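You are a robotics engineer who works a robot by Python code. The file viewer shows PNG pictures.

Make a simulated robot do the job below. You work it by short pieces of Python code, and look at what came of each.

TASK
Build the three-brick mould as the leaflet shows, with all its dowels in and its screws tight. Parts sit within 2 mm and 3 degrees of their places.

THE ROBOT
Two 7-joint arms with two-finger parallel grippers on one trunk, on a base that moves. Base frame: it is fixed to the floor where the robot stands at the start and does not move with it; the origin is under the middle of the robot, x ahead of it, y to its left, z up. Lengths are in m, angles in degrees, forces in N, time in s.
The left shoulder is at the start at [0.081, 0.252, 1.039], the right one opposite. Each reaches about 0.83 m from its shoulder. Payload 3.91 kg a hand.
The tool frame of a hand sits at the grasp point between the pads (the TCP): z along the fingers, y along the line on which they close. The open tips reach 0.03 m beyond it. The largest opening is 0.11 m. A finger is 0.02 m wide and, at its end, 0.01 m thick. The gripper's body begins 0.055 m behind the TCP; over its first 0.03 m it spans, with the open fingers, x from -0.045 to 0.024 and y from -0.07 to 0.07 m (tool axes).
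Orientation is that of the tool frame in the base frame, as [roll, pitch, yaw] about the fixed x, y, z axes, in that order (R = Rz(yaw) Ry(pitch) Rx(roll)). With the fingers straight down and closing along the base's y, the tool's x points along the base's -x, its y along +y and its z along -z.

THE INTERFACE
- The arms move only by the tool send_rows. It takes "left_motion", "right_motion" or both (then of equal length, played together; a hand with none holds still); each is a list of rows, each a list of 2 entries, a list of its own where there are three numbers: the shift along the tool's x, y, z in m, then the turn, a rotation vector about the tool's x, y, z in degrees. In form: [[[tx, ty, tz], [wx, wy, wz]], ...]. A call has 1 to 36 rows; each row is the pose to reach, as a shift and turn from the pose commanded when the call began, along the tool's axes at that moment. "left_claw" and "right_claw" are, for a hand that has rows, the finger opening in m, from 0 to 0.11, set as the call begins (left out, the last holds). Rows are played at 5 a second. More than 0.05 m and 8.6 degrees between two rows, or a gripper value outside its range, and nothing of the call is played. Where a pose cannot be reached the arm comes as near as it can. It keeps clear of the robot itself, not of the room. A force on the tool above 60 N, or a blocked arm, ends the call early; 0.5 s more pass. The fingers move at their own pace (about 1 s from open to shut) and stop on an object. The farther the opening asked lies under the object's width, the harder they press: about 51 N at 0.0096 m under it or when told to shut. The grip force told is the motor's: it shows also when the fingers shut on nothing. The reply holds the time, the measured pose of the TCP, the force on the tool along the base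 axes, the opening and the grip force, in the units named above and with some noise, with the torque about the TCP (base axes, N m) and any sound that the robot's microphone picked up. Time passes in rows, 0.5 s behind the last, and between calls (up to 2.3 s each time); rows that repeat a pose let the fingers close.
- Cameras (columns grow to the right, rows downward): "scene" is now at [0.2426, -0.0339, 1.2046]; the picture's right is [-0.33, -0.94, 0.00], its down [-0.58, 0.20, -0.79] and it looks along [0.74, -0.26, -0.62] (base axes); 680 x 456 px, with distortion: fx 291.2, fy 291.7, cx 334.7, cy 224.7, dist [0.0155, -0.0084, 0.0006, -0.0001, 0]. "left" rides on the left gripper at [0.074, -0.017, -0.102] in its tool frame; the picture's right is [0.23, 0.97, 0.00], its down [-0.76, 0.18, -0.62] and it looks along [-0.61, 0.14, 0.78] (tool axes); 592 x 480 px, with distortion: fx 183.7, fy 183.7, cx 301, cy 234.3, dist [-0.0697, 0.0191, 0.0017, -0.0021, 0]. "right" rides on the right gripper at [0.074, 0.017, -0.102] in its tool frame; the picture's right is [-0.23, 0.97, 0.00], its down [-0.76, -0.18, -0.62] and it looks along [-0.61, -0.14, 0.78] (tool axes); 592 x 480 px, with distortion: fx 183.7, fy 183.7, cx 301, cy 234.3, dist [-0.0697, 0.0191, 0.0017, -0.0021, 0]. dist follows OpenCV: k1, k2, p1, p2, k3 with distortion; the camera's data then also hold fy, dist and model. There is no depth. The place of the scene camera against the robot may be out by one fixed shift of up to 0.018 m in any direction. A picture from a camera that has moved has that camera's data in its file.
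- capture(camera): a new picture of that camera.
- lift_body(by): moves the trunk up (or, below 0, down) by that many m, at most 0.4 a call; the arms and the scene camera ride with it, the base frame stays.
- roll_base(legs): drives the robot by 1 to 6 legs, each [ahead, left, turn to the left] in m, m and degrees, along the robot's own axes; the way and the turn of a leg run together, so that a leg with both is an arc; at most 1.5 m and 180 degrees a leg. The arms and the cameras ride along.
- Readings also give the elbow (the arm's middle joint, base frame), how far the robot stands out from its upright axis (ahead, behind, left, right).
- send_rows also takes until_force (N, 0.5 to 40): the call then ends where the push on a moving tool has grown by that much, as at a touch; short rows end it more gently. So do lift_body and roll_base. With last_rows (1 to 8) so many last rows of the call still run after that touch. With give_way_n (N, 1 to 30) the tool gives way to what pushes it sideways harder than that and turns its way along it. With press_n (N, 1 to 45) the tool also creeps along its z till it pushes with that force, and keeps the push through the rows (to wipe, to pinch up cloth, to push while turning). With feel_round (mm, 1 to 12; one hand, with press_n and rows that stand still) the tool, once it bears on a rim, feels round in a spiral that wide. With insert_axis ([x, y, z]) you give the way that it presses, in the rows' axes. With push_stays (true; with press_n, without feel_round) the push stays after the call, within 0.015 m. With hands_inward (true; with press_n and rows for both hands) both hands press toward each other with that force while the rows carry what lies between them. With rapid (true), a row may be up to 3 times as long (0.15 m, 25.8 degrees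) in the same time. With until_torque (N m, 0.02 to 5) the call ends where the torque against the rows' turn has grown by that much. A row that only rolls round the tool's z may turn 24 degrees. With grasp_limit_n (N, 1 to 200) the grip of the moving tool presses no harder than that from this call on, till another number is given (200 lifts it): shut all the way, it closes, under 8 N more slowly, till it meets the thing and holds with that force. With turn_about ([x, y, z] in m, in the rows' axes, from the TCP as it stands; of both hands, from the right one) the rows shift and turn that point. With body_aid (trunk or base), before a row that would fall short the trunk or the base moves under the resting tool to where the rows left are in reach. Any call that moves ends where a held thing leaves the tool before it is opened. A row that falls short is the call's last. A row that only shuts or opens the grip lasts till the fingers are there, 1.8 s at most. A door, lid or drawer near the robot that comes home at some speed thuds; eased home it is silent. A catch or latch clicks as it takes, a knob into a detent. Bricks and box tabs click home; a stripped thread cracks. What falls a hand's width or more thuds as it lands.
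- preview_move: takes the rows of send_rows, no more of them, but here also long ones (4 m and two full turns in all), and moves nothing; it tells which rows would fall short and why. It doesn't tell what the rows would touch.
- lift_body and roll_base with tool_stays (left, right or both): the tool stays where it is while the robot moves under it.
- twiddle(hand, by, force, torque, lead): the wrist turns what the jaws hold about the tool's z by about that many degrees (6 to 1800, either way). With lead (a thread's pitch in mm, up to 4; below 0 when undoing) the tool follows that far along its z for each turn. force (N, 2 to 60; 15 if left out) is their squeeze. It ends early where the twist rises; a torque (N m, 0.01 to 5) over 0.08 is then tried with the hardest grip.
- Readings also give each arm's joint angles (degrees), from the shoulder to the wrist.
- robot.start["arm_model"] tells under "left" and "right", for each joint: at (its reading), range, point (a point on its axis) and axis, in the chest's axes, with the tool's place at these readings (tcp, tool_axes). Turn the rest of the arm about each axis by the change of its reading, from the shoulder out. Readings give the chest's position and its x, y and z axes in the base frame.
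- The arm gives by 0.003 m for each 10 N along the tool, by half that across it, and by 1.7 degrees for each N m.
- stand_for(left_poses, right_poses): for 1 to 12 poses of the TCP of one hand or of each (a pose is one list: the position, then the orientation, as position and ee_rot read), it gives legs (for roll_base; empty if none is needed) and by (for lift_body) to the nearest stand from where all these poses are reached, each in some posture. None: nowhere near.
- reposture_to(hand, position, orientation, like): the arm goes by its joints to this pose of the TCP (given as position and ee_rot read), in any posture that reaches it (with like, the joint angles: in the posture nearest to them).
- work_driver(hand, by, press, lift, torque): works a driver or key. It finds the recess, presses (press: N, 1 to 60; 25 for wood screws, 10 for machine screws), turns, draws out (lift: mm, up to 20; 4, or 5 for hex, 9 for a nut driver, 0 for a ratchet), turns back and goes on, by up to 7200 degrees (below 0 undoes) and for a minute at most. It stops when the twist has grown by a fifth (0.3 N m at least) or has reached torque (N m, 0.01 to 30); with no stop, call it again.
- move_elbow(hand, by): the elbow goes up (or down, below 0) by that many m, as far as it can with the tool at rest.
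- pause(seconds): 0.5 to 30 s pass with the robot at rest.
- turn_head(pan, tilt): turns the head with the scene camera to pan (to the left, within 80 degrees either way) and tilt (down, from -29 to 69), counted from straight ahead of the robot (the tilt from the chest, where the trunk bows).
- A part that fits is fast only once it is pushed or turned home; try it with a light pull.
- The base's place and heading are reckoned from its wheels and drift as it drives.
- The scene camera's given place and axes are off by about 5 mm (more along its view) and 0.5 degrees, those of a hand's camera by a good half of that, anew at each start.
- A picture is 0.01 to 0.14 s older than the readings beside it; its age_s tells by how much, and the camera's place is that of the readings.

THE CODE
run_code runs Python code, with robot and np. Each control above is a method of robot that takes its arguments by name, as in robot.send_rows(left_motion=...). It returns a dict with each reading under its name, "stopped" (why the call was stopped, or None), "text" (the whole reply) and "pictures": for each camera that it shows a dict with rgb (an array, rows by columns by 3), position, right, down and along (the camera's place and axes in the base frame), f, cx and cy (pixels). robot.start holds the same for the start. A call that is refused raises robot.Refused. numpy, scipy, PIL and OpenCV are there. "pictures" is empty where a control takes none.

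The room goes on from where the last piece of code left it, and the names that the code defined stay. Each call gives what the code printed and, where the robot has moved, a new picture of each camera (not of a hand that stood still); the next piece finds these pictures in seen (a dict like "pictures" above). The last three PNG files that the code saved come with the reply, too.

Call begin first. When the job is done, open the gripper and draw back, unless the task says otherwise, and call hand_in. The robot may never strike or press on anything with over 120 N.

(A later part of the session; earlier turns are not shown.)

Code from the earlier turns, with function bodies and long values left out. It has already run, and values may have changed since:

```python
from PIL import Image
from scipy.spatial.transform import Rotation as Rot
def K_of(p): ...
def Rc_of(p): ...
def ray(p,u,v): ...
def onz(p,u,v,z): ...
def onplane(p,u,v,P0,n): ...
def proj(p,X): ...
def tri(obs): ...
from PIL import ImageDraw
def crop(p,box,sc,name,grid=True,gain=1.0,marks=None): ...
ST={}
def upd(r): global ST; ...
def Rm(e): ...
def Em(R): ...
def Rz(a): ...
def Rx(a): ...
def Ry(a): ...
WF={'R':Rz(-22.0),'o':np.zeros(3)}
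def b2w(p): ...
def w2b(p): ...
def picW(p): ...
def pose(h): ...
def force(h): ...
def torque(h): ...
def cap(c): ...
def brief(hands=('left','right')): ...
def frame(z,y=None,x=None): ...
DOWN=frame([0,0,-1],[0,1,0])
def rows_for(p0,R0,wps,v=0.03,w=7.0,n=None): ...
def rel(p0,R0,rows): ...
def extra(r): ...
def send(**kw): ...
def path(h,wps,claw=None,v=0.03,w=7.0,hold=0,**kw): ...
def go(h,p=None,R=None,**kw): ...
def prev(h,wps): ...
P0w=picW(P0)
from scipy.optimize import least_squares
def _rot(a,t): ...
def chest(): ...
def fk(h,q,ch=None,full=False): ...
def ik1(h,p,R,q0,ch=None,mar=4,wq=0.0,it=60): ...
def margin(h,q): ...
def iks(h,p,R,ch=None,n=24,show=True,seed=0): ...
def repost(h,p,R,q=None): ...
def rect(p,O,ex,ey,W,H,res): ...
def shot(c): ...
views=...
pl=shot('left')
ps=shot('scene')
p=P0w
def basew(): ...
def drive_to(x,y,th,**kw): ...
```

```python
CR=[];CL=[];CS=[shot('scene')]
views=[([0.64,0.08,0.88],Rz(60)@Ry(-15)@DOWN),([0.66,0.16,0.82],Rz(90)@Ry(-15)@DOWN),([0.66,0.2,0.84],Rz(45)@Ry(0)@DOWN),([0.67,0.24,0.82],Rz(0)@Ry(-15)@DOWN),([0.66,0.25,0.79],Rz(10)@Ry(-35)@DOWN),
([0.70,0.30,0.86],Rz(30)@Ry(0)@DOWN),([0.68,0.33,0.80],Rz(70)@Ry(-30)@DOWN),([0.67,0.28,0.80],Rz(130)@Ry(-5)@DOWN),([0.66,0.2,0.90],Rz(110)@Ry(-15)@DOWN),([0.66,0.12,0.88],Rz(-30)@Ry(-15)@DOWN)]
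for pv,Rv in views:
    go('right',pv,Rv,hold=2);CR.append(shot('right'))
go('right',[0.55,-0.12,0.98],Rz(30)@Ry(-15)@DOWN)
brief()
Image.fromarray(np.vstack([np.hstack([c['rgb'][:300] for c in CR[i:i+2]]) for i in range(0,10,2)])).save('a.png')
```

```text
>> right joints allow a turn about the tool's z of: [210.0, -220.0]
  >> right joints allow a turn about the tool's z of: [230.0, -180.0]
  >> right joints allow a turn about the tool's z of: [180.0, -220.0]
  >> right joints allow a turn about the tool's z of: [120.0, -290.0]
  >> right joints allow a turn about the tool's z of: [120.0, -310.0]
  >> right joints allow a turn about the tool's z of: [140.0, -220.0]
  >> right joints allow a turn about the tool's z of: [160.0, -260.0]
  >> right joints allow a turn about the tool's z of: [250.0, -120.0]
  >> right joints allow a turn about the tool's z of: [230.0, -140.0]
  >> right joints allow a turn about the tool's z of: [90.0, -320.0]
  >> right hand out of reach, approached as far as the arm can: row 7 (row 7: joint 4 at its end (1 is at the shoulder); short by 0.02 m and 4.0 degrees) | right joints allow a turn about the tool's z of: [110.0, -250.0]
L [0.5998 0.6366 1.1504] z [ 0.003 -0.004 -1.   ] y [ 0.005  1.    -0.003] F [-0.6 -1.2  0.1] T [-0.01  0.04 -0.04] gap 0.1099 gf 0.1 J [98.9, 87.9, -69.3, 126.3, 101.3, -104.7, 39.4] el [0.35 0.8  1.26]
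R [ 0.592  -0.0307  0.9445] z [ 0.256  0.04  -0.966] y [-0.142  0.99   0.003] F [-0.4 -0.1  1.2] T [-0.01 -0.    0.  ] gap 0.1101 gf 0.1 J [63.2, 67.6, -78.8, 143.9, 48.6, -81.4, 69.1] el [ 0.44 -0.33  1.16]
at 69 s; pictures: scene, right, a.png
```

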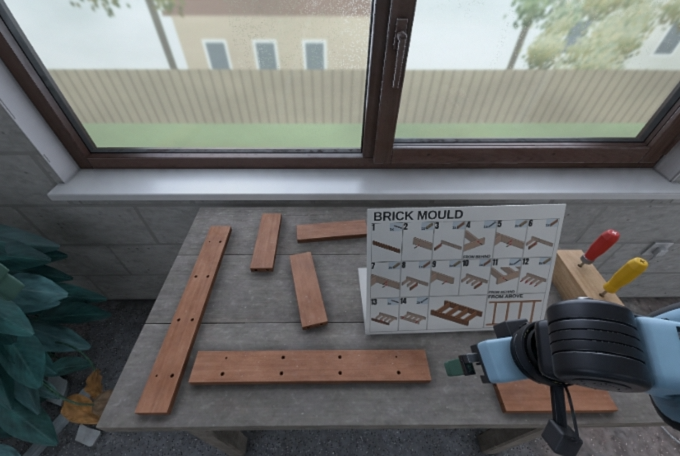

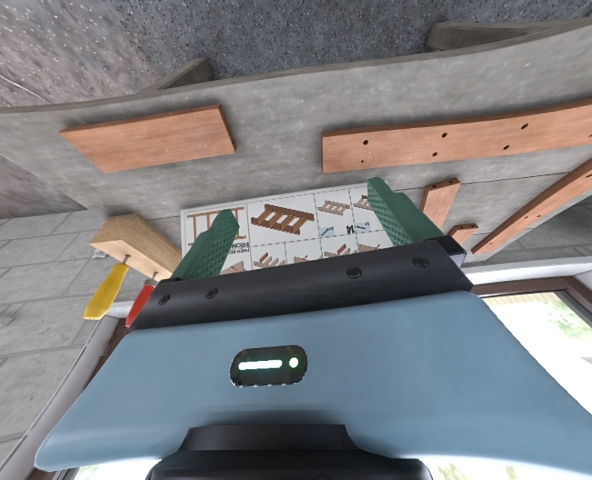

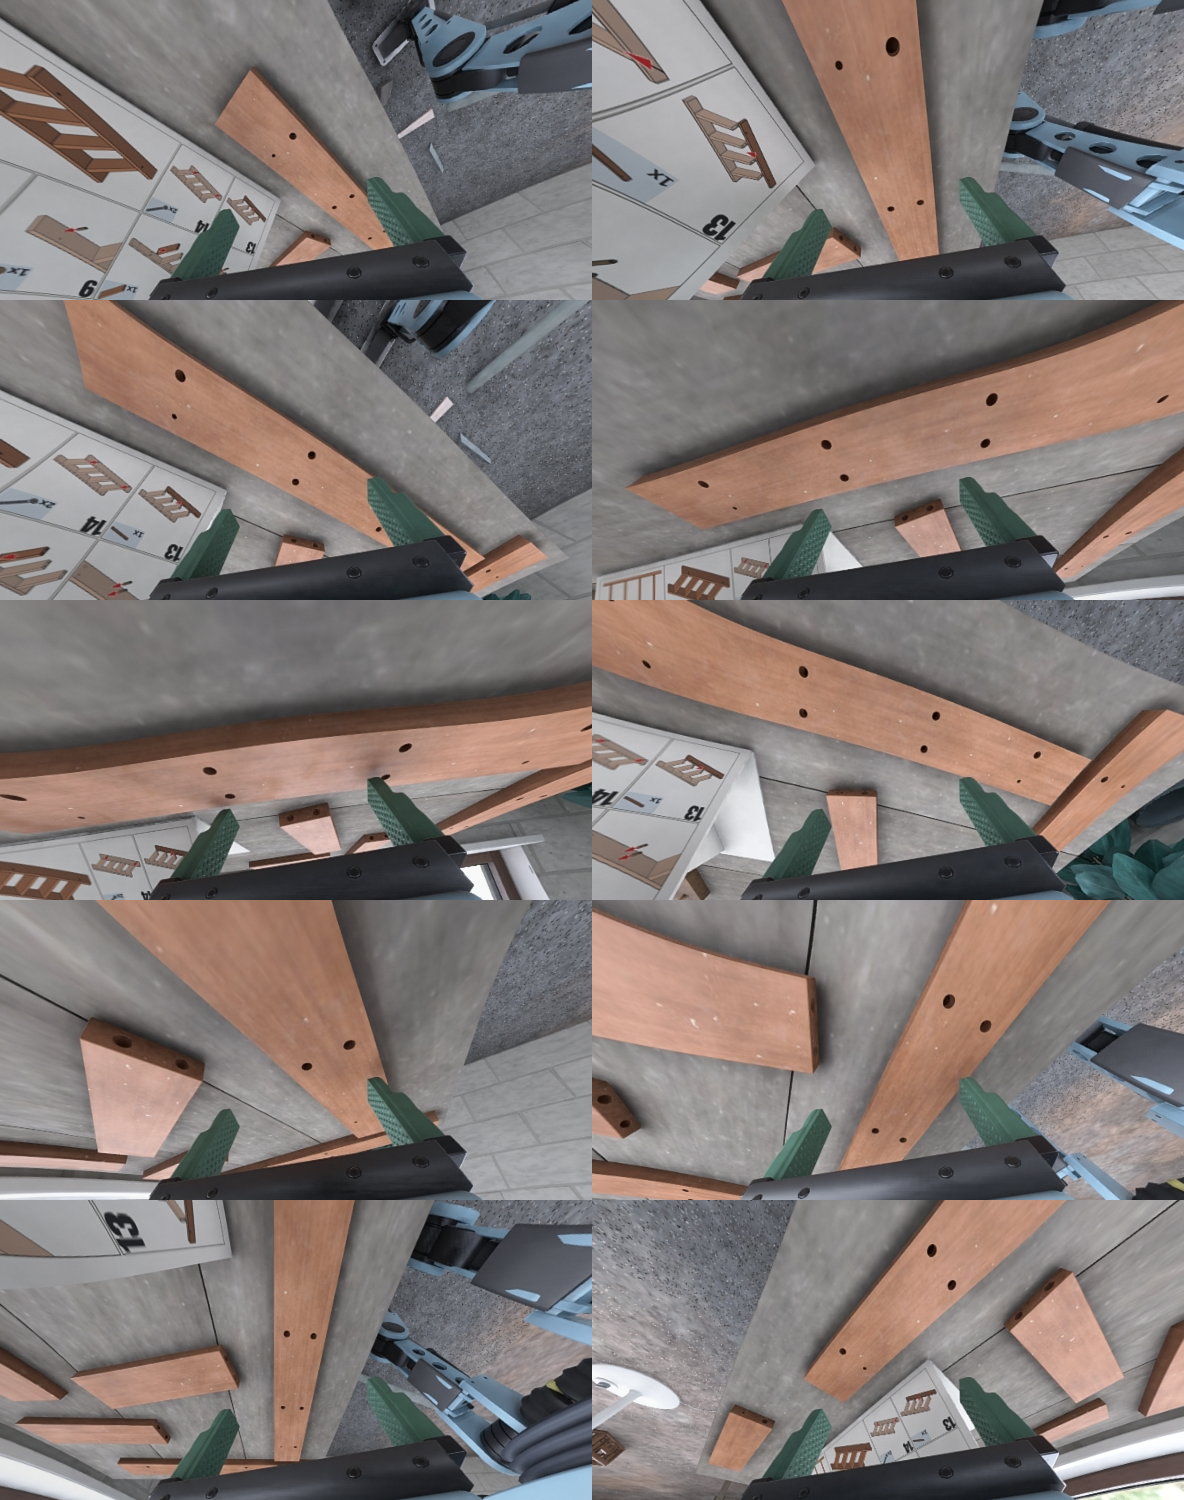

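```python
_extra0=extra
def extra(r):
    ls=[l for l in r['text'].split('\n') if not any(l.startswith(k) for k in('clock','left_','right_','trunk travel','robot x','stands out','chest ','head pan','left joints allow','right joints allow'))]
    if ls: print('  >>',' | '.join(ls))
go('right',[0.6,-0.15,0.95],Rz(30)@Ry(-10)@DOWN)
views=[([0.68,0.55,0.92],Rz(-30)@Ry(-10)@DOWN),([0.66,0.42,0.86],Rz(-60)@Ry(-15)@DOWN),([0.66,0.38,0.82],Rz(-90)@Ry(-15)@DOWN),([0.66,0.36,0.84],Rz(-45)@Ry(0)@DOWN),([0.67,0.34,0.82],Rz(0)@Ry(-15)@DOWN),([0.66,0.33,0.81],Rz(-10)@Ry(-35)@DOWN),
([0.70,0.32,0.86],Rz(-30)@Ry(0)@DOWN),([0.66,0.27,0.81],Rz(-70)@Ry(-30)@DOWN),([0.67,0.33,0.81],Rz(-130)@Ry(-5)@DOWN),([0.66,0.38,0.90],Rz(-110)@Ry(-15)@DOWN),([0.66,0.45,0.86],Rz(30)@Ry(-15)@DOWN),([0.80,0.45,0.86],Rz(0)@Ry(-25)@DOWN)]
for pv,Rv in views:
    go('left',pv,Rv,hold=2);CL.append(shot('left'))
go('left',[0.66,0.6,0.98],Rz(-20)@Ry(-15)@DOWN)
brief()
CS.append(shot('scene'))
```

```text
L [0.6591 0.5985 0.9804] z [ 0.239 -0.091 -0.967] y [ 0.337  0.942 -0.005] F [ 0.2 -0.6  0.5] T [-0.   -0.02  0.03] gap 0.1099 gf 0.0 J [90.5, 84.0, -95.1, 126.3, 73.6, -64.5, 25.5] el [0.38 0.8  1.23]
R [ 0.5993 -0.1483  0.95  ] z [ 0.148  0.081 -0.986] y [-0.496  0.868 -0.003] F [ 0.1  1.2 -0.4] T [-0.01 -0.    0.03] gap 0.1101 gf 0.0 J [64.3, 88.1, -76.1, 134.1, 69.3, -65.5, 19.9] el [ 0.35 -0.37  1.23]
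at 97 s; pictures: scene, right, left
```

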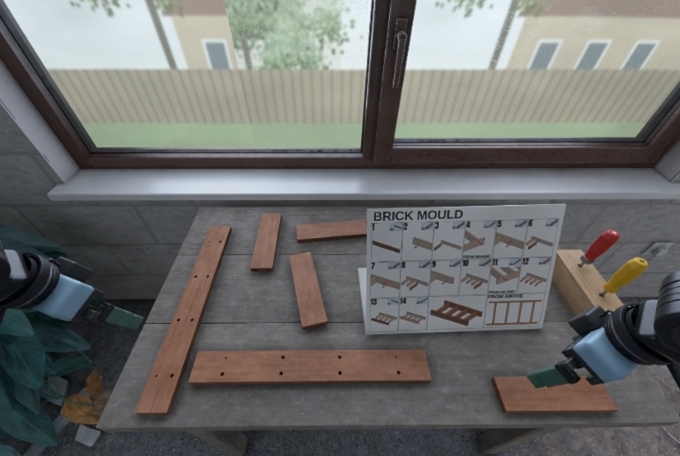

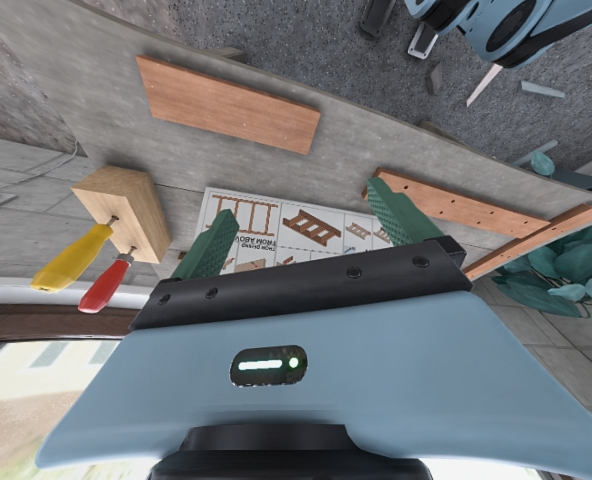

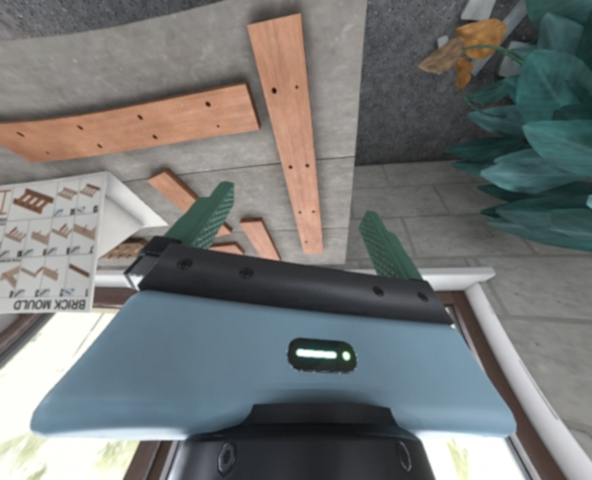

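```python
from scipy import ndimage as ndi
def find_hole(p,X,n=(0,0,1),dia=0.008,win=0.013,ret=False,wood=True):
    n=np.array(n,float);X=np.array(X,float)
    v=p['position']-X;dist=np.linalg.norm(v);ca=v@n/dist
    if ca<0.3 or (X-p['position'])@p['along']<0.02: return None
    a=np.cross(n,[1,0,0]) if abs(n[0])<0.9 else np.cross(n,[0,1,0]);a/=np.linalg.norm(a);b=np.cross(n,a);res=0.0002
    O=X-win*a-win*b;im=rect(p,O,a,b,2*win,2*win,res).astype(float)
    g=im[...,0];bg=np.percentile(g,70)
    N=g.shape[0];yy,xx=np.mgrid[:N,:N]
    gs=ndi.gaussian_filter(g,dia/res/4)
    sc=gs+np.hypot(xx-N/2,yy-N/2)*res/win*0.25*bg;sc[np.hypot(xx-N/2,yy-N/2)*res>win-dia*0.55]=1e9
    iy,ix=np.unravel_index(sc.argmin(),sc.shape);mn=gs[iy,ix]
    if mn>0.75*bg: return None
    rr=np.hypot(xx-ix,yy-iy)*res;ring=(rr>dia/2+0.002)&(rr<dia/2+0.004);bg=np.median(g[ring])
    if wood:
        q=im[ring];
        if np.mean((q[:,0]>q[:,2]*1.15)&(q[:,0]>0.7*bg))<0.93: return None
    th=mn+0.6*(bg-mn);lab,k=ndi.label(g<th)
    if lab[iy,ix]==0:return None
    m=ndi.binary_fill_holes(lab==lab[iy,ix])
    if m[0].any() or m[-1].any() or m[:,0].any() or m[:,-1].any(): return None
    cy,cx=ndi.center_of_mass(m);d=2*np.sqrt(m.sum()/np.pi)*res
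    if not 0.6*dia<d<1.5*dia: return None
    P=O+cx*res*a+cy*res*b
    return dict(uv=proj(p,P)[0],P=P,d=d,dist=dist,ca=ca,im=im if ret else None)
ps=CS[-1];ZT=0.745
pix=[(396,373),(396,356.5),(339,373),(339,357),(282.5,373.5),(283,357),(221.5,374),(225,357.5),(171.5,375.5),(155,376),(192,320),(178,320),(207,276),(196,276.5)]
dias=[.008,.005,.008,.008,.008,.008,.008,.005,.008,.005,.008,.008,.008,.008]
H0=np.array([onz(ps,u,v,ZT) for u,v in pix]);print(H0)
for c in CR[:3]+CL[:3]:
    print([None if (f:=find_hole(c,X,dia=d,win=0.018)) is None else np.round((f['P']-X)[:2]*1000,1).tolist() for X,d in zip(H0,dias)])
```

```text
[[0.646  0.0883 0.745 ]
 [0.6804 0.0832 0.745 ]
 [0.6453 0.211  0.745 ]
 [0.6786 0.2108 0.745 ]
 [0.6439 0.3325 0.745 ]
 [0.6782 0.3359 0.745 ]
 [0.6428 0.4632 0.745 ]
 [0.677  0.465  0.745 ]
 [0.6397 0.5691 0.745 ]
 [0.6387 0.6038 0.745 ]
 [0.7655 0.5697 0.745 ]
 [0.7655 0.6038 0.745 ]
 [0.8943 0.5738 0.745 ]
 [0.8927 0.6035 0.745 ]]
[[-6.1, -10.5], [-6.4, -4.9], [-7.5, -3.2], [-6.6, -2.3], None, [-8.5, 2.4], None, None, None, None, None, None, None, None]
[[-9.0, -13.1], [-8.6, -7.5], [-10.3, -2.6], [-8.7, -1.7], None, None, None, None, None, None, None, None, None, None]
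[None, None, [-9.6, -12.3], [-8.6, -11.5], None, None, None, None, [-12.7, 0.5], [-12.0, -0.1], None, None, None, None]
[None, None, None, None, None, None, None, None, None, None, None, None, None, None]
[None, None, None, None, None, None, None, None, None, None, None, None, None, [-6.2, -13.3]]
[None, None, None, None, None, None, None, None, None, None, None, None, None, None]
at 97 s; pictures: none, as the robot has not moved
```

```python
print(tri([(CR[0],292.5,136),(CR[1],300.5,46),(CR[2],180,76),(CR[3],111,184)]))
print(tri([(CR[0],351.5,196),(CR[1],328,202.5),(CR[2],311.5,155),(CR[3],234,144)]))
for c in CR: print(c['age_s'],c['tp'],c['position'],c['tR'].T@(c['position']-c['tp']))
```

```text
(array([0.6358, 0.0735, 0.7571]), [array([ 0.09, -0.68]), array([ 2.56, -1.12]), array([0.06, 0.19]), array([2.32, 1.66])])
(array([0.634 , 0.1974, 0.7558]), [array([ 0.35, -0.59]), array([ 1.28, -0.88]), array([0.18, 0.76]), array([1.23, 2.52])])
0.025 [0.6399 0.0818 0.8803] [0.5757 0.0048 0.9605] [ 0.0749  0.0171 -0.1028]
0.053 [0.6596 0.1573 0.8182] [0.6427 0.0583 0.8974] [ 0.0752  0.0175 -0.102 ]
0.045 [0.6602 0.2027 0.8416] [0.5951 0.1616 0.9432] [ 0.0748  0.0166 -0.1019]
0.02 [0.6717 0.2392 0.8183] [0.5736 0.2554 0.8995] [ 0.0738  0.0165 -0.1037]
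0.032 [0.6604 0.2516 0.7924] [0.5386 0.2473 0.8337] [ 0.0755  0.0164 -0.1029]
0.025 [0.6983 0.2983 0.8611] [0.6266 0.276  0.9638] [ 0.073   0.0173 -0.1027]
0.051 [0.68   0.3302 0.7975] [0.6236 0.2269 0.8509] [ 0.0739  0.0178 -0.1045]
0.042 [0.6708 0.2796 0.8008] [0.7103 0.2044 0.8965] [ 0.0742  0.0189 -0.1025]
0.036 [0.6592 0.199  0.8998] [0.6768 0.1002 0.9793] [ 0.0746  0.0169 -0.1027]
0.053 [0.6605 0.1208 0.8793] [0.5842 0.1824 0.9591] [ 0.0726  0.0152 -0.1024]
at 97 s; pictures: none, as the robot has not moved
```

```python
for i in range(4):
    r=robot.capture(camera='right');p=r['pictures']['right'];print(list(r.keys()) if i==0 else '',p['position'],p['along'],r.get('right_position'),r.get('right_ee_rot'),r.get('clock'))
ZT=0.756
H0=np.array([onz(ps,u,v,0.745) for u,v in pix]);H0[:,2]=ZT;H0[:,:2]+=[-0.010,-0.012]
for c in CR[:6]+CL[:6]:
    print([None if (f:=find_hole(c,X,dia=d,win=0.018)) is None else np.round((f['P']-X)[:2]*1000,1).tolist() for X,d in zip(H0,dias)])
```

```text
['stopped', 'text', 'taken', 'pictures'] [ 0.4081 -0.3586  1.0399] [ 0.7443 -0.0444 -0.6663] None None None
 [ 0.4081 -0.3586  1.0399] [ 0.7443 -0.0444 -0.6663] None None None
 [ 0.4081 -0.3586  1.0399] [ 0.7443 -0.0444 -0.6663] None None None
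 [ 0.4081 -0.3586  1.0399] [ 0.7443 -0.0444 -0.6663] None None None
[[0.6, -2.2], [-1.4, 3.3], [-0.6, -1.6], [-1.5, -0.7], None, [-3.2, -2.6], None, None, None, None, None, None, None, None]
[[1.4, -2.3], [-0.7, 3.2], [0.3, -1.5], [-0.7, -0.6], None, None, None, None, None, None, None, None, None, None]
[[-0.4, -3.5], [-2.3, 1.9], [-1.9, -2.3], [-2.8, -1.6], None, None, None, None, [-4.5, -10.1], [-3.8, -12.6], None, None, None, None]
[[-1.9, -4.2], [-3.9, 1.4], [-3.3, -1.6], [-4.1, -0.8], [-3.9, 1.7], [-5.8, -1.3], None, None, None, None, None, None, None, None]
[None, [-2.4, 2.0], [-2.2, -0.9], [-3.0, -0.4], [-3.0, 2.1], None, None, [-6.0, -6.3], None, None, None, None, None, None]
[None, [-3.3, 2.1], [-2.8, -1.2], [-3.5, -0.6], [-3.4, 2.0], [-5.1, -0.9], [-4.3, -3.8], [-5.8, -5.0], [-5.1, -4.5], [-4.7, -6.8], None, None, None, None]
[None, None, [3.3, -0.8], [2.3, 0.5], [2.0, 1.5], [-0.4, -1.1], [0.0, -5.6], [-2.1, -6.8], [-1.5, -8.0], None, [-4.6, -6.2], [-5.4, -8.2], [-11.0, -7.6], None]
[None, None, None, [-0.0, 2.1], [0.2, 2.2], [-2.2, -0.5], [-1.3, -6.0], [-3.7, -7.2], None, None, [-6.4, -7.2], [-7.1, -9.5], None, [-12.4, -6.6]]
[None, None, None, None, [-1.0, 0.4], [-3.6, -2.2], [-2.5, -7.6], [-4.8, -8.8], None, None, None, None, None, None]
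[None, None, None, None, [-0.6, 2.3], [-3.2, -0.4], [-2.1, -6.2], [-4.5, -7.4], None, None, [-7.5, -7.7], [-8.1, -10.0], None, None]
[None, None, [3.0, 2.1], [1.9, 3.0], [1.5, 4.3], [-0.6, 1.6], [-0.1, -3.4], [-2.4, -4.6], [-1.8, -6.4], None, [-5.2, -5.2], [-5.9, -7.3], None, None]
[None, None, [5.3, -0.5], [4.6, 0.3], [3.6, 3.4], [1.7, 0.6], [1.7, -3.3], [-0.4, -4.7], None, None, None, None, None, None]
at 97 s; pictures: none, as the robot has not moved
```

```python
def corr(p,d):
    q=dict(p);Rc=Rc_of(p);R2=Rc@Rot.from_rotvec(d[3:6]).as_matrix()
    q['position']=p['position']+Rc@d[:3];q['right'],q['down'],q['along']=R2.T;return q
H1=H0.copy()
for j in range(len(H0)):
    Ps=[f['P'] for c in CR+CL if (f:=find_hole(c,H0[j],dia=dias[j],win=0.018)) is not None]
    if Ps:H1[j]=np.median(Ps,0)
OB=[]
for i,c in enumerate(CR+CL):
    for j in range(len(H0)):
        f=find_hole(c,H1[j],dia=dias[j],win=0.014)
        if f is not None and f['dist']<0.35: OB.append((i,j,f['uv'],f['d'],f['ca']))
allc=CR+CL;print(len(OB))
def resid(x):
    dR,dL,H=x[:6],x[6:12],x[12:].reshape(-1,3);cs=[corr(c,dR if c['cam']=='right' else dL) for c in allc]
    r=[proj(cs[i],H[j])[0]-uv for i,j,uv,_,_ in OB]
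    return np.r_[np.concatenate(r),(H-H1).ravel()*10]
sol=least_squares(resid,np.r_[np.zeros(12),H1.ravel()],loss='soft_l1',f_scale=0.5,x_scale=0.001)
x=sol.x;r=resid(x)[:2*len(OB)].reshape(-1,2)
print(x[:3]*1000,np.degrees(x[3:6]),x[6:9]*1000,np.degrees(x[9:12]));H2=x[12:].reshape(-1,3);print(H2)
for i in range(len(allc)):
    k=[n for n,o in enumerate(OB) if o[0]==i]
    if k:print(i,len(k),np.round(r[k].mean(0),2),np.round(r[k].std(0),2))
print([round(np.median([o[3] for o in OB if o[1]==j] or [0])*1000,1) for j in range(len(H0))])
```

```text
119
[2.4167 1.4403 0.2864] [-0.0616 -0.0364 -0.0484] [ 0.4869 -1.1342 -5.6535] [-0.3508 -0.2159  0.1804]
[[0.6355 0.0757 0.7579]
 [0.6679 0.0763 0.7577]
 [0.6337 0.1999 0.7577]
 [0.6659 0.2004 0.7578]
 [0.6315 0.3242 0.7578]
 [0.6637 0.3246 0.7575]
 [0.6295 0.4479 0.7575]
 [0.6615 0.4484 0.7578]
 [0.6248 0.5505 0.7591]
 [0.6242 0.5824 0.7591]
 [0.7478 0.553  0.758 ]
 [0.7475 0.5853 0.7576]
 [0.8726 0.5559 0.7565]
 [0.8715 0.5881 0.757 ]]
0 4 [ 0.04 -0.16] [0.25 0.27]
1 4 [0.11 0.61] [0.14 0.16]
2 4 [0.12 0.29] [0.35 0.42]
3 6 [ 0.67 -0.2 ] [0.2  0.15]
4 5 [-0.2  -0.24] [0.27 0.27]
5 8 [-0.72 -0.2 ] [0.25 0.26]
6 3 [-0.06 -0.36] [0.23 0.21]
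7 4 [-0.11  0.3 ] [0.1  0.32]
8 4 [0.49 0.05] [0.09 0.28]
9 4 [0.26 0.71] [0.08 0.07]
10 6 [ 0.54 -0.5 ] [0.53 0.16]
11 8 [-0.2  0.1] [0.26 0.2 ]
12 4 [-0.19 -0.41] [0.12 0.06]
13 6 [0.65 0.19] [0.26 0.23]
14 10 [-0.09 -0.34] [0.23 0.29]
15 6 [-0.14 -0.37] [0.15 0.21]
16 10 [ 0.11 -0.22] [0.26 0.35]
17 4 [1.29 0.02] [0.27 0.13]
18 4 [-0.48  0.56] [0.4  0.13]
19 4 [0.26 1.02] [0.14 0.35]
20 7 [-0.56  0.8 ] [0.32 0.76]
21 4 [-0.12  0.81] [0.17 0.47]
[np.float64(8.0), np.float64(4.7), np.float64(8.1), np.float64(8.2), np.float64(8.0), np.float64(8.1), np.float64(7.9), np.float64(5.0), np.float64(8.0), np.float64(5.3), np.float64(8.1), np.float64(8.1), np.float64(8.6), np.float64(8.5)]
at 97 s; pictures: none, as the robot has not moved
```

```python
CAL={'right':x[:6].copy(),'left':x[6:12].copy(),'scene':np.zeros(6)}
shot0=shot
def shot(c): 
    p=shot0(c);q=corr(p,CAL[c]);q['raw']=p;q['base']=basew();return q
CRc=[corr(c,CAL['right']) for c in CR];CLc=[corr(c,CAL['left']) for c in CL]
def top(p,x0,x1,y0,y1,z,res=0.0003,name=None,step=0.01,gain=1.0,marks=None,polys=None):
    # picture: right = -y, down = -x
    im=rect(p,[x1,y1,z],[0,-1,0],[-1,0,0],y1-y0,x1-x0,res)
    im=Image.fromarray(np.clip(im*float(gain),0,255).astype(np.uint8));d=ImageDraw.Draw(im)
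    for xx in np.arange(np.ceil(x0/step)*step,x1,step):
        Y=(x1-xx)/res;d.line([0,Y,8,Y],fill=(255,255,0));d.text((10,Y-5),'%.0f'%(xx*1000),fill=(255,255,0))
    for yy in np.arange(np.ceil(y0/step)*step,y1,step):
        X=(y1-yy)/res;d.line([X,0,X,8],fill=(255,255,0));d.text((X-8,9),'%.0f'%(yy*1000),fill=(255,255,0))
    for m in ([] if marks is None else marks):
        X=(y1-m[1])/res;Y=(x1-m[0])/res;d.line([X-5,Y,X+5,Y],fill=(0,255,255));d.line([X,Y-5,X,Y+5],fill=(0,255,255))
    for pl in (polys or []):
        pts=[((y1-m[1])/res,(x1-m[0])/res) for m in pl];d.line(pts+pts[:1],fill=(0,255,255))
    if name:im.save(name)
    return im
a=top(CRc[2],0.59,0.71,-0.02,0.24,0.7577,0.0002,marks=H2)
b=top(CLc[3],0.59,0.71,0.36,0.62,0.7577,0.0002,marks=H2)
Image.fromarray(np.vstack([np.array(a)[:,:1290],np.array(b)[:,:1290]])).save('a.png')
crop(CRc[6],(60,100,220,270),6,'b.png')
```

```text
at 97 s; pictures: a.png, b.png
```

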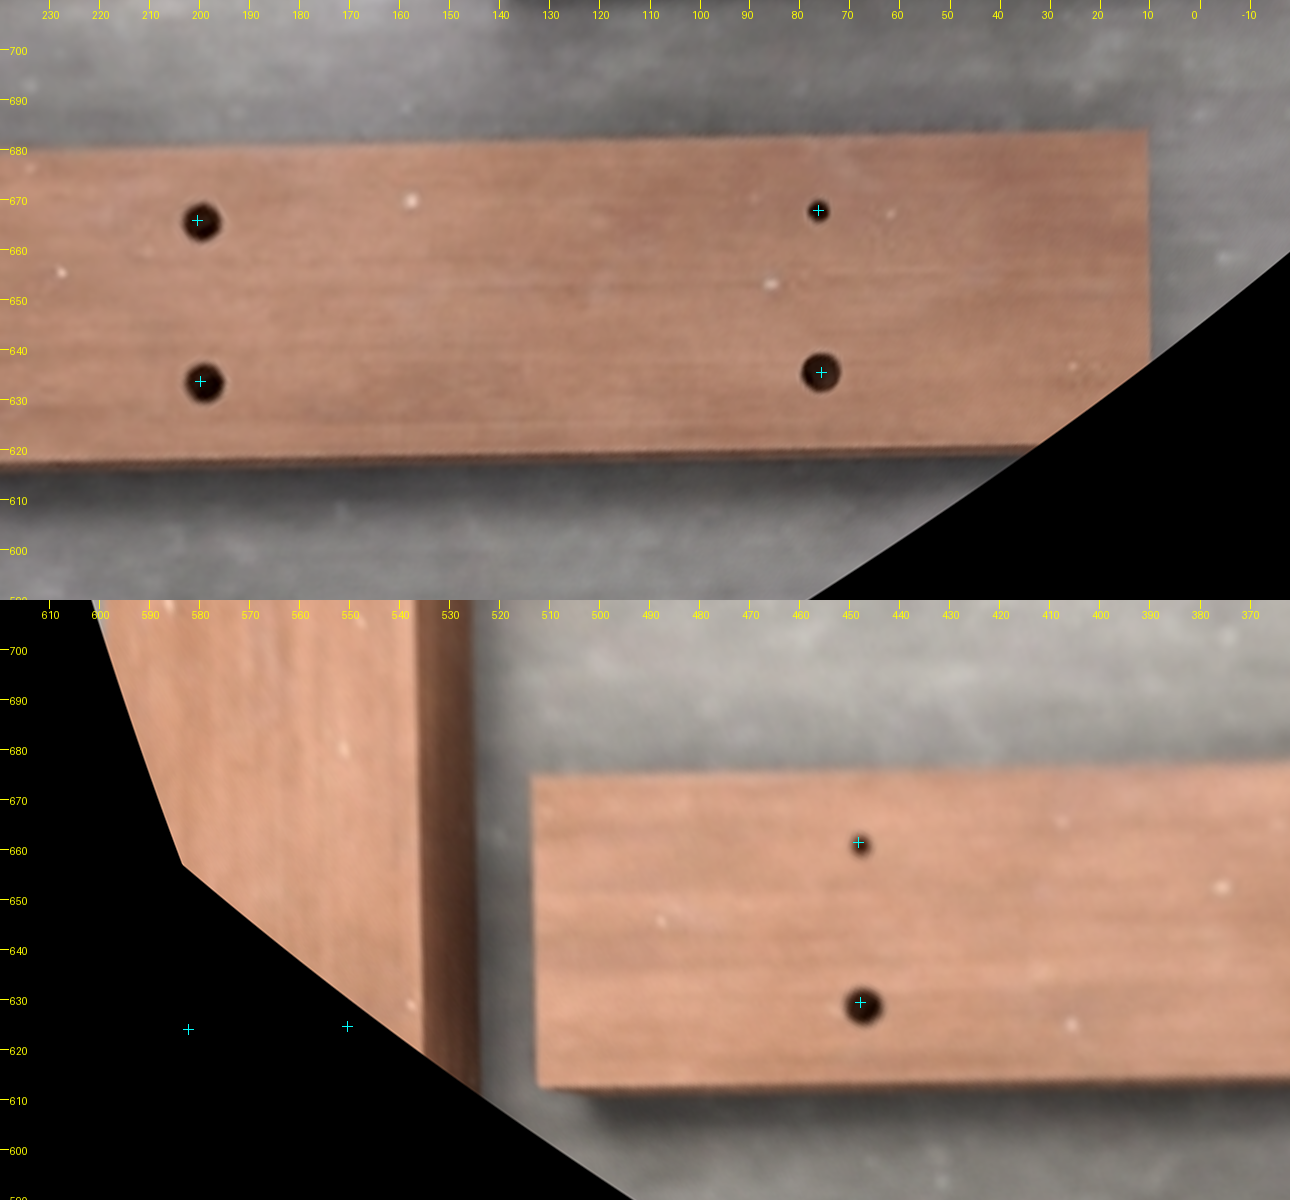

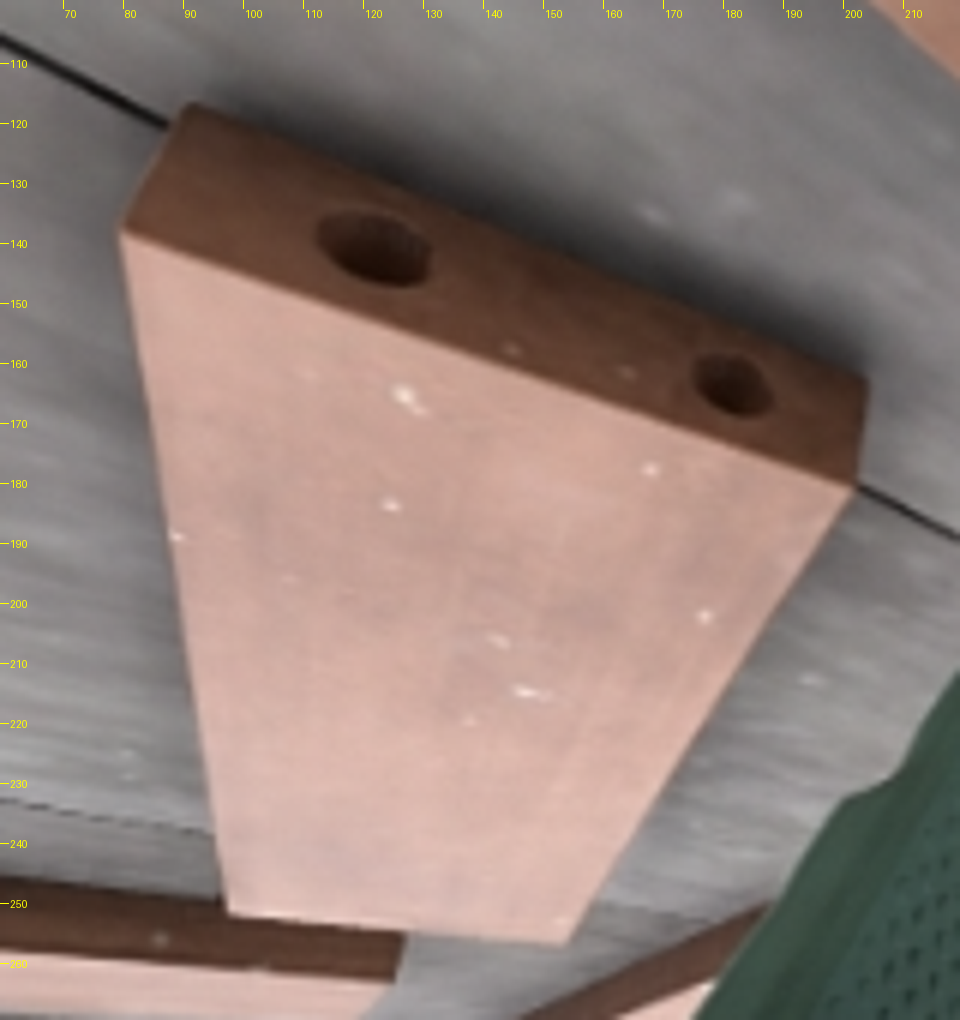

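```python
c=CRc[6];ZT=0.7577
cs=[onz(c,u,v,ZT) for u,v in [(79.5,137.5),(202,180.5),(153.5,256.5),(97.5,251.5)]];print(np.array(cs),[np.linalg.norm(cs[i]-cs[(i+1)%4]) for i in range(4)])
e=cs[1]-cs[0];n=np.cross(e,[0,0,1]);n/=np.linalg.norm(n)
print([onplane(c,u,v,cs[0],n) for u,v in [(90.5,116),(203.5,162.5),(121.3,141),(181.3,163.5)]])
top(CLc[11],0.72,1.2,0.0,0.66,ZT,0.0006,'a.png',step=0.02)
top(CRc[8],0.72,1.2,0.0,0.66,ZT,0.0006,'b.png',step=0.02)
```

```text
[[0.7493 0.2291 0.7577]
 [0.7334 0.2889 0.7577]
 [0.9479 0.3441 0.7577]
 [0.9647 0.2847 0.7577]] [np.float64(0.06182859625091378), np.float64(0.22156770775676723), np.float64(0.06173099468432962), np.float64(0.2225173744835573)]
[array([0.7493, 0.229 , 0.7405]), array([0.7336, 0.2881, 0.7405]), array([0.7456, 0.243 , 0.7496]), array([0.7372, 0.2743, 0.7494])]
at 97 s; pictures: a.png, b.png
```

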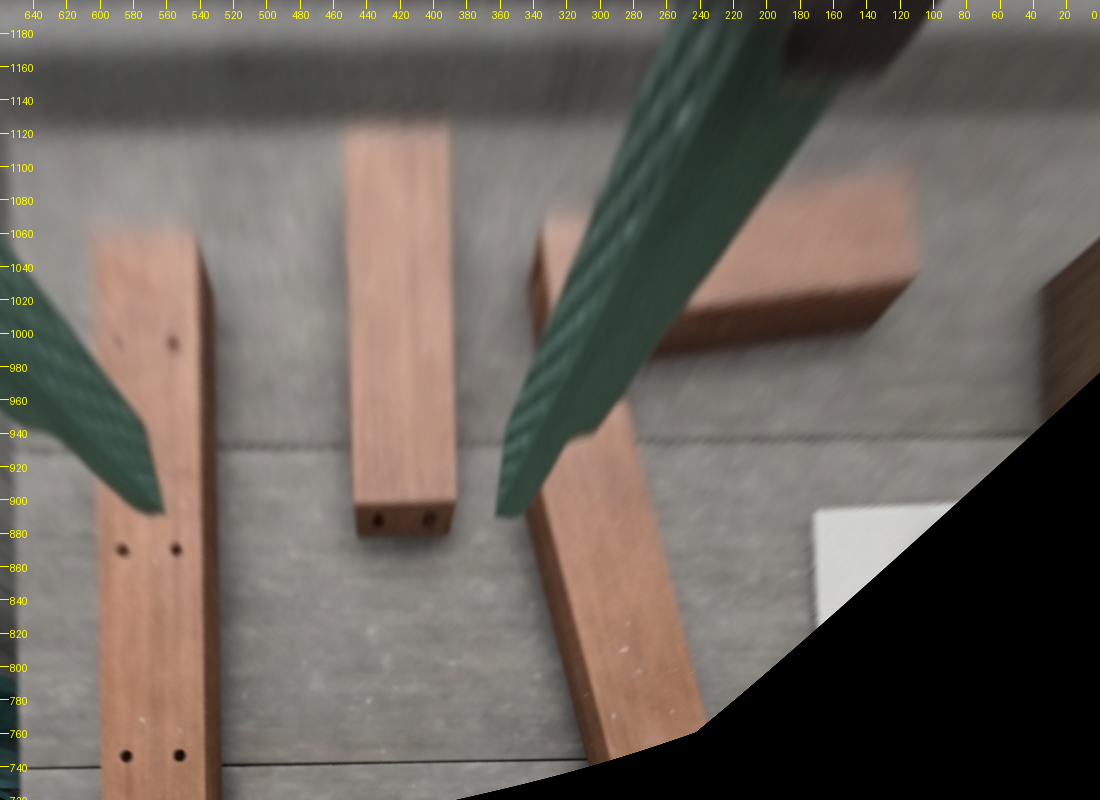

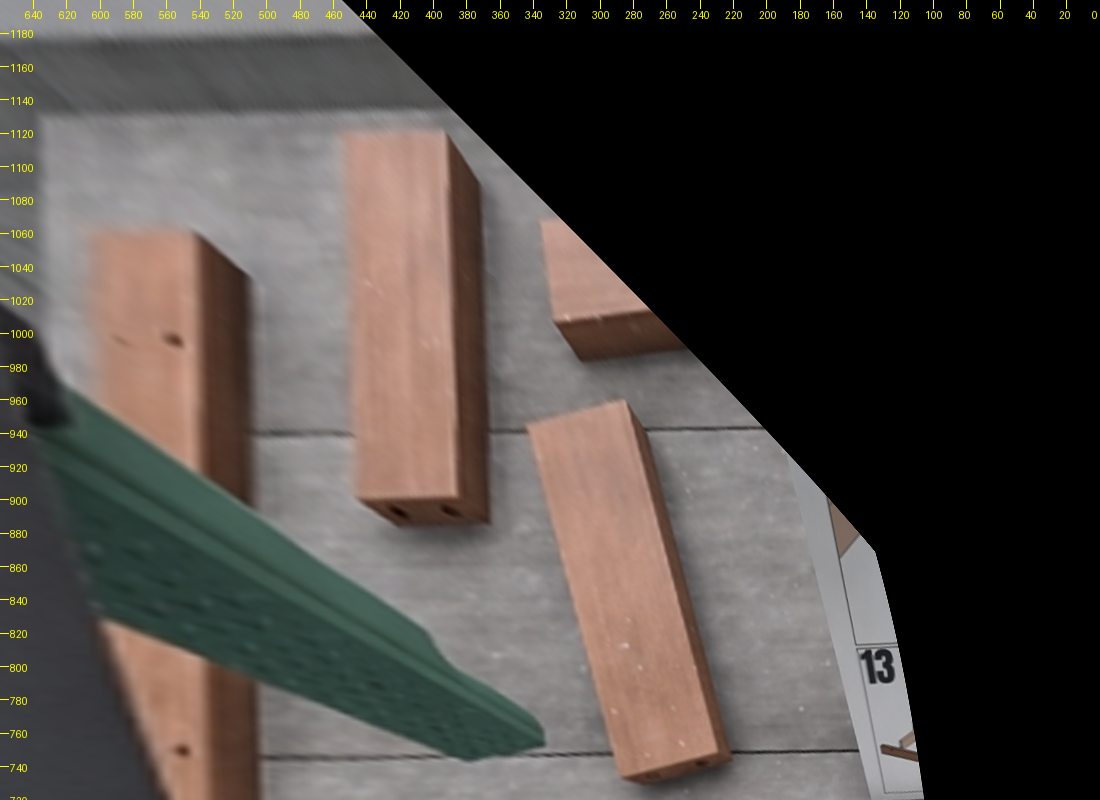

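```python
ZTAB=0.7405
# scene camera calibration from the known holes
def fit_scene(ps_raw,X,uv):
    f=lambda d:np.r_[(proj(corr(ps_raw,d),X)-uv).ravel(),d[:3]/0.015,d[3:]/np.radians(0.6)]
    s_=least_squares(f,np.zeros(6),x_scale=0.001);return s_.x,f(s_.x)[:-6].reshape(-1,2)
uvs=[]
for X,d in zip(H2,dias):
    f=find_hole(ps,X+[0.006,0.012,0],dia=d*1.15,win=0.018,wood=False);uvs.append(f['uv'] if f else [np.nan]*2)
uvs=np.array(uvs);print(np.round(uvs-np.array(pix),1))
ok=np.abs(uvs-np.array(pix)).max(1)<2
d,r_=fit_scene(ps,H2[ok],uvs[ok]);print(d[:3]*1000,np.degrees(d[3:]),np.round(r_,2))
upd(robot.turn_head(pan=-60,tilt=40))
pv=shot('scene')
print(np.array([onz(picW(robot.start['pictures']['right']),u,v,0) for u,v in [(45,20),(100,85),(160,160),(163,220)]]))
```

```text
[[ 2.1 -0.8]
 [-0.3 -0.2]
 [ 0.5 -0.5]
 [ 0.2 -0.4]
 [-1.7 -0.6]
 [-0.4 -0.1]
 [ 0.3 -0.4]
 [ 0.6  0.1]
 [-0.1 -0.3]
 [ 0.9 -0.6]
 [-0.3 -0.6]
 [-0.  -0.5]
 [ 0.3  0. ]
 [-0.8 -0.4]]
[ 7.1366  4.2875 -3.7472] [-0.2443  0.0288 -0.4416] [[ 0.28  0.09]
 [ 0.11 -0.15]
 [ 0.11 -0.09]
 [-0.13 -0.07]
 [-0.02  0.06]
 [-0.17 -0.24]
 [-0.05 -0.12]
 [ 0.04 -0.06]
 [ 0.12 -0.06]
 [-0.1   0.26]
 [-0.01  0.21]
 [-0.02  0.13]
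 [-0.12  0.21]]
[[ 0.2846 -1.3835  0.    ]
 [ 0.4549 -1.3032  0.    ]
 [ 0.7957 -1.1228  0.    ]
 [ 1.2649 -1.2417  0.    ]]
at 99 s; pictures: scene
```

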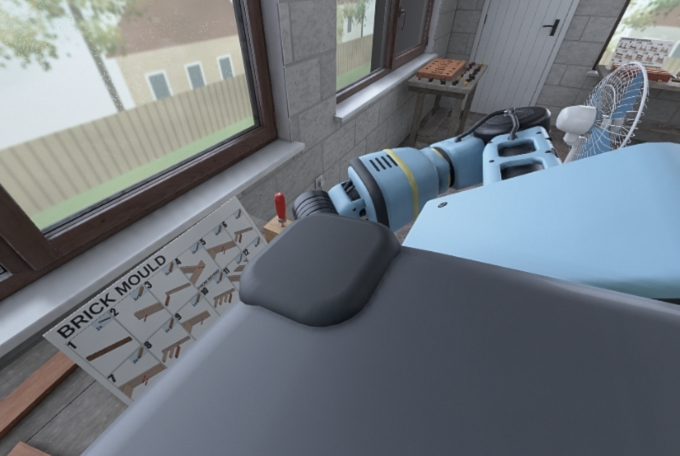

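```python
CAL['scene']=d.copy()
upd(robot.turn_head(pan=0,tilt=45))
def rb(p,R=None):
    b=basew();Q=Rz(b[2]);pp=Q@np.array(p,float)+[b[0],b[1],0]
    return pp if R is None else (pp,Q@R)
RT=frame([0.87,0,-0.5],[0,1,0])
for h,sg in(('right',-1),('left',1)):
    o=iks(h,*rb([0.46,sg*0.22,1.10],RT))
# fan and sill
print('fan',tri([(pv,578,120),(corr(CRc[9],np.zeros(6)),30,180)]))
print('fan base',onz(CRc[9],35,180,0.03))
print('sill',tri([(corr(P0w,d),36,143),(corr(ps,d),48,193)]))
```

```text
[-48. 134.  43. 138.  21. -71. 115.] mar 6 elbow [ 0.54 -0.26  1.35] wrist [0.59 0.   1.19]
[ 31.  21. -19. 138.   3. -94.  28.] mar 6 elbow [ 0.45 -0.14  0.96] wrist [0.59 0.   1.19]
[ 73.  56. -71. 138.  18. -84.  77.] mar 6 elbow [ 0.51 -0.29  1.16] wrist [0.59 0.   1.19]
[  97.   57.  -97.  138. -160.   80.  -90.] mar 4 elbow [ 0.52 -0.3   1.23] wrist [0.59 0.   1.19]
[ 31.  21. -18. 138.   3. -94.  28.] mar 6 elbow [0.45 0.58 0.96] wrist [0.59 0.44 1.19]
[-48. 134.  43. 138.  21. -70. 115.] mar 6 elbow [0.53 0.7  1.35] wrist [0.59 0.44 1.19]
[ 77.  57. -76. 138.  18. -83.  80.] mar 6 elbow [0.5  0.73 1.17] wrist [0.59 0.44 1.19]
[ 60.  53. -56. 138.  16. -87.  68.] mar 6 elbow [0.49 0.72 1.11] wrist [0.59 0.44 1.19]
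[  97.   58.  -98.  138. -160.   79.  -90.] mar 4 elbow [0.51 0.74 1.23] wrist [0.59 0.44 1.19]
fan (array([0.6985, 0.9608, 1.554 ]), [array([150.4 , -41.96]), array([97.84,  9.45])])
fan base [ 0.0451 -1.2954  0.03  ]
sill (array([1.217 , 1.2206, 0.7553]), [array([-1.06,  0.1 ]), array([ 1.07, -0.27])])
at 101 s; pictures: scene
```

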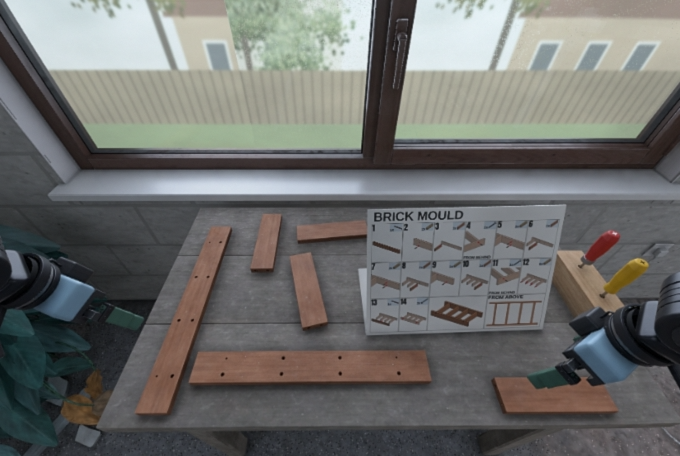

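```python
RT=frame([0.7,0,-0.7],[0,1,0])
go('left',*rb([0.46,0.25,1.08],RT))
go('right',[0.66,-0.17,1.07],Rz(20)@RT);go('right',*rb([0.46,-0.25,1.10],RT))
brief()
for h in('left','right'):
    r=upd(robot.move_elbow(hand=h,by=-0.12));extra(r)
brief();print(ST['stands out'])
```

```text
L [0.7579 0.4712 1.0811] z [ 0.707 -0.003 -0.707] y [ 0.003  1.    -0.001] F [ 0.4 -0.6 -0.1] T [-0.01  0.02  0.02] gap 0.1099 gf 0.0 J [94.2, 61.8, -90.1, 132.2, 40.6, -74.5, 77.2] el [0.49 0.75 1.23]
R [ 0.7581 -0.0289  1.0992] z [ 0.711  0.007 -0.703] y [-0.008  1.     0.002] F [-0.4 -0.7 -0.5] T [ 0.    0.   -0.01] gap 0.1101 gf 0.0 J [80.1, 60.3, -70.5, 133.1, 41.5, -82.1, 70.6] el [ 0.5  -0.31  1.19]
L [0.7582 0.4717 1.0809] z [ 0.706 -0.004 -0.708] y [ 0.005  1.    -0.001] F [-0.6 -0.6  0. ] T [ 0.02  0.01 -0.01] gap 0.1099 gf 0.1 J [56.5, 53.0, -44.8, 132.8, 35.1, -89.7, 58.3] el [0.48 0.72 1.11]
R [ 0.7595 -0.0287  1.0992] z [ 0.707  0.01  -0.707] y [-0.011  1.     0.004] F [-0.2 -0.7 -0.6] T [ 0.   -0.03 -0.02] gap 0.1101 gf 0.1 J [52.2, 46.9, -35.0, 133.3, 34.5, -97.0, 52.4] el [ 0.49 -0.26  1.08]
[0.49, 0.28, 0.581, 0.561]
at 110 s; pictures: scene, right, left
```

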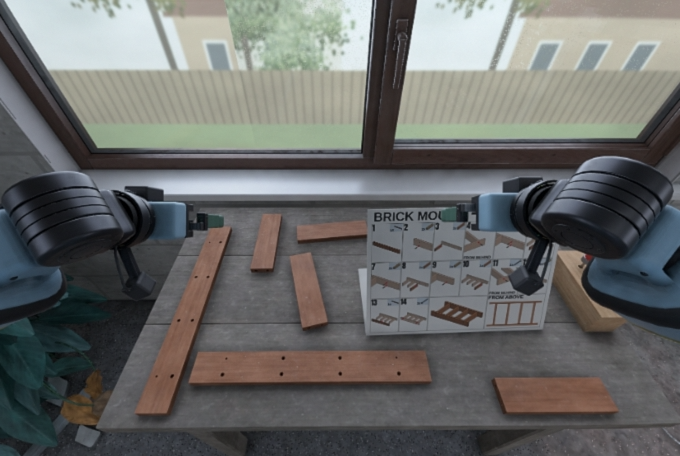

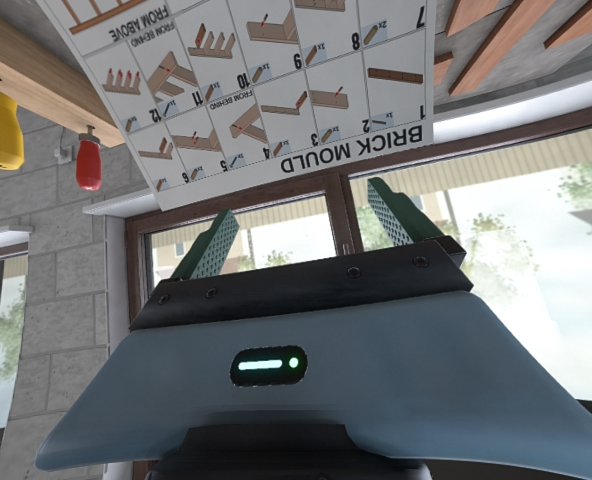

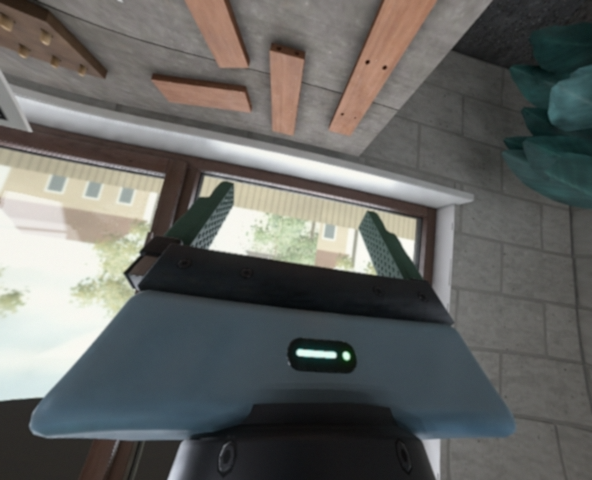

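```python
pr=shot('right');psc=corr(ps,CAL['scene'])
crop(pr,(0,0,460,240),3,'a.png',gain=1.3)
top(psc,0.5,1.2,-0.52,0.70,ZTAB,0.0009,'b.png',step=0.05,gain=1.4)
print(tri([(CRc[1],222,162),(CRc[2],227,190),(CRc[5],160,151),(CRc[8],231,55),(psc,366,334)]))
print(tri([(pr,433,143),(psc,365.5,206.5)]),tri([(pr,162,210),(psc,565,203.5)]))
```

```text
(array([0.7237, 0.1376, 0.7412]), [array([-0.31,  1.1 ]), array([-0.54, -0.13]), array([ 0.23, -0.57]), array([-0.78, -1.38]), array([-0.31,  0.32])])
(array([0.8799, 0.1501, 1.0024]), [array([-1.19,  2.62]), array([-0.59,  1.46])]) (array([ 0.9069, -0.2889,  0.9965]), [array([0.77, 0.01]), array([0.58, 0.26])])
at 110 s; pictures: a.png, b.png
```

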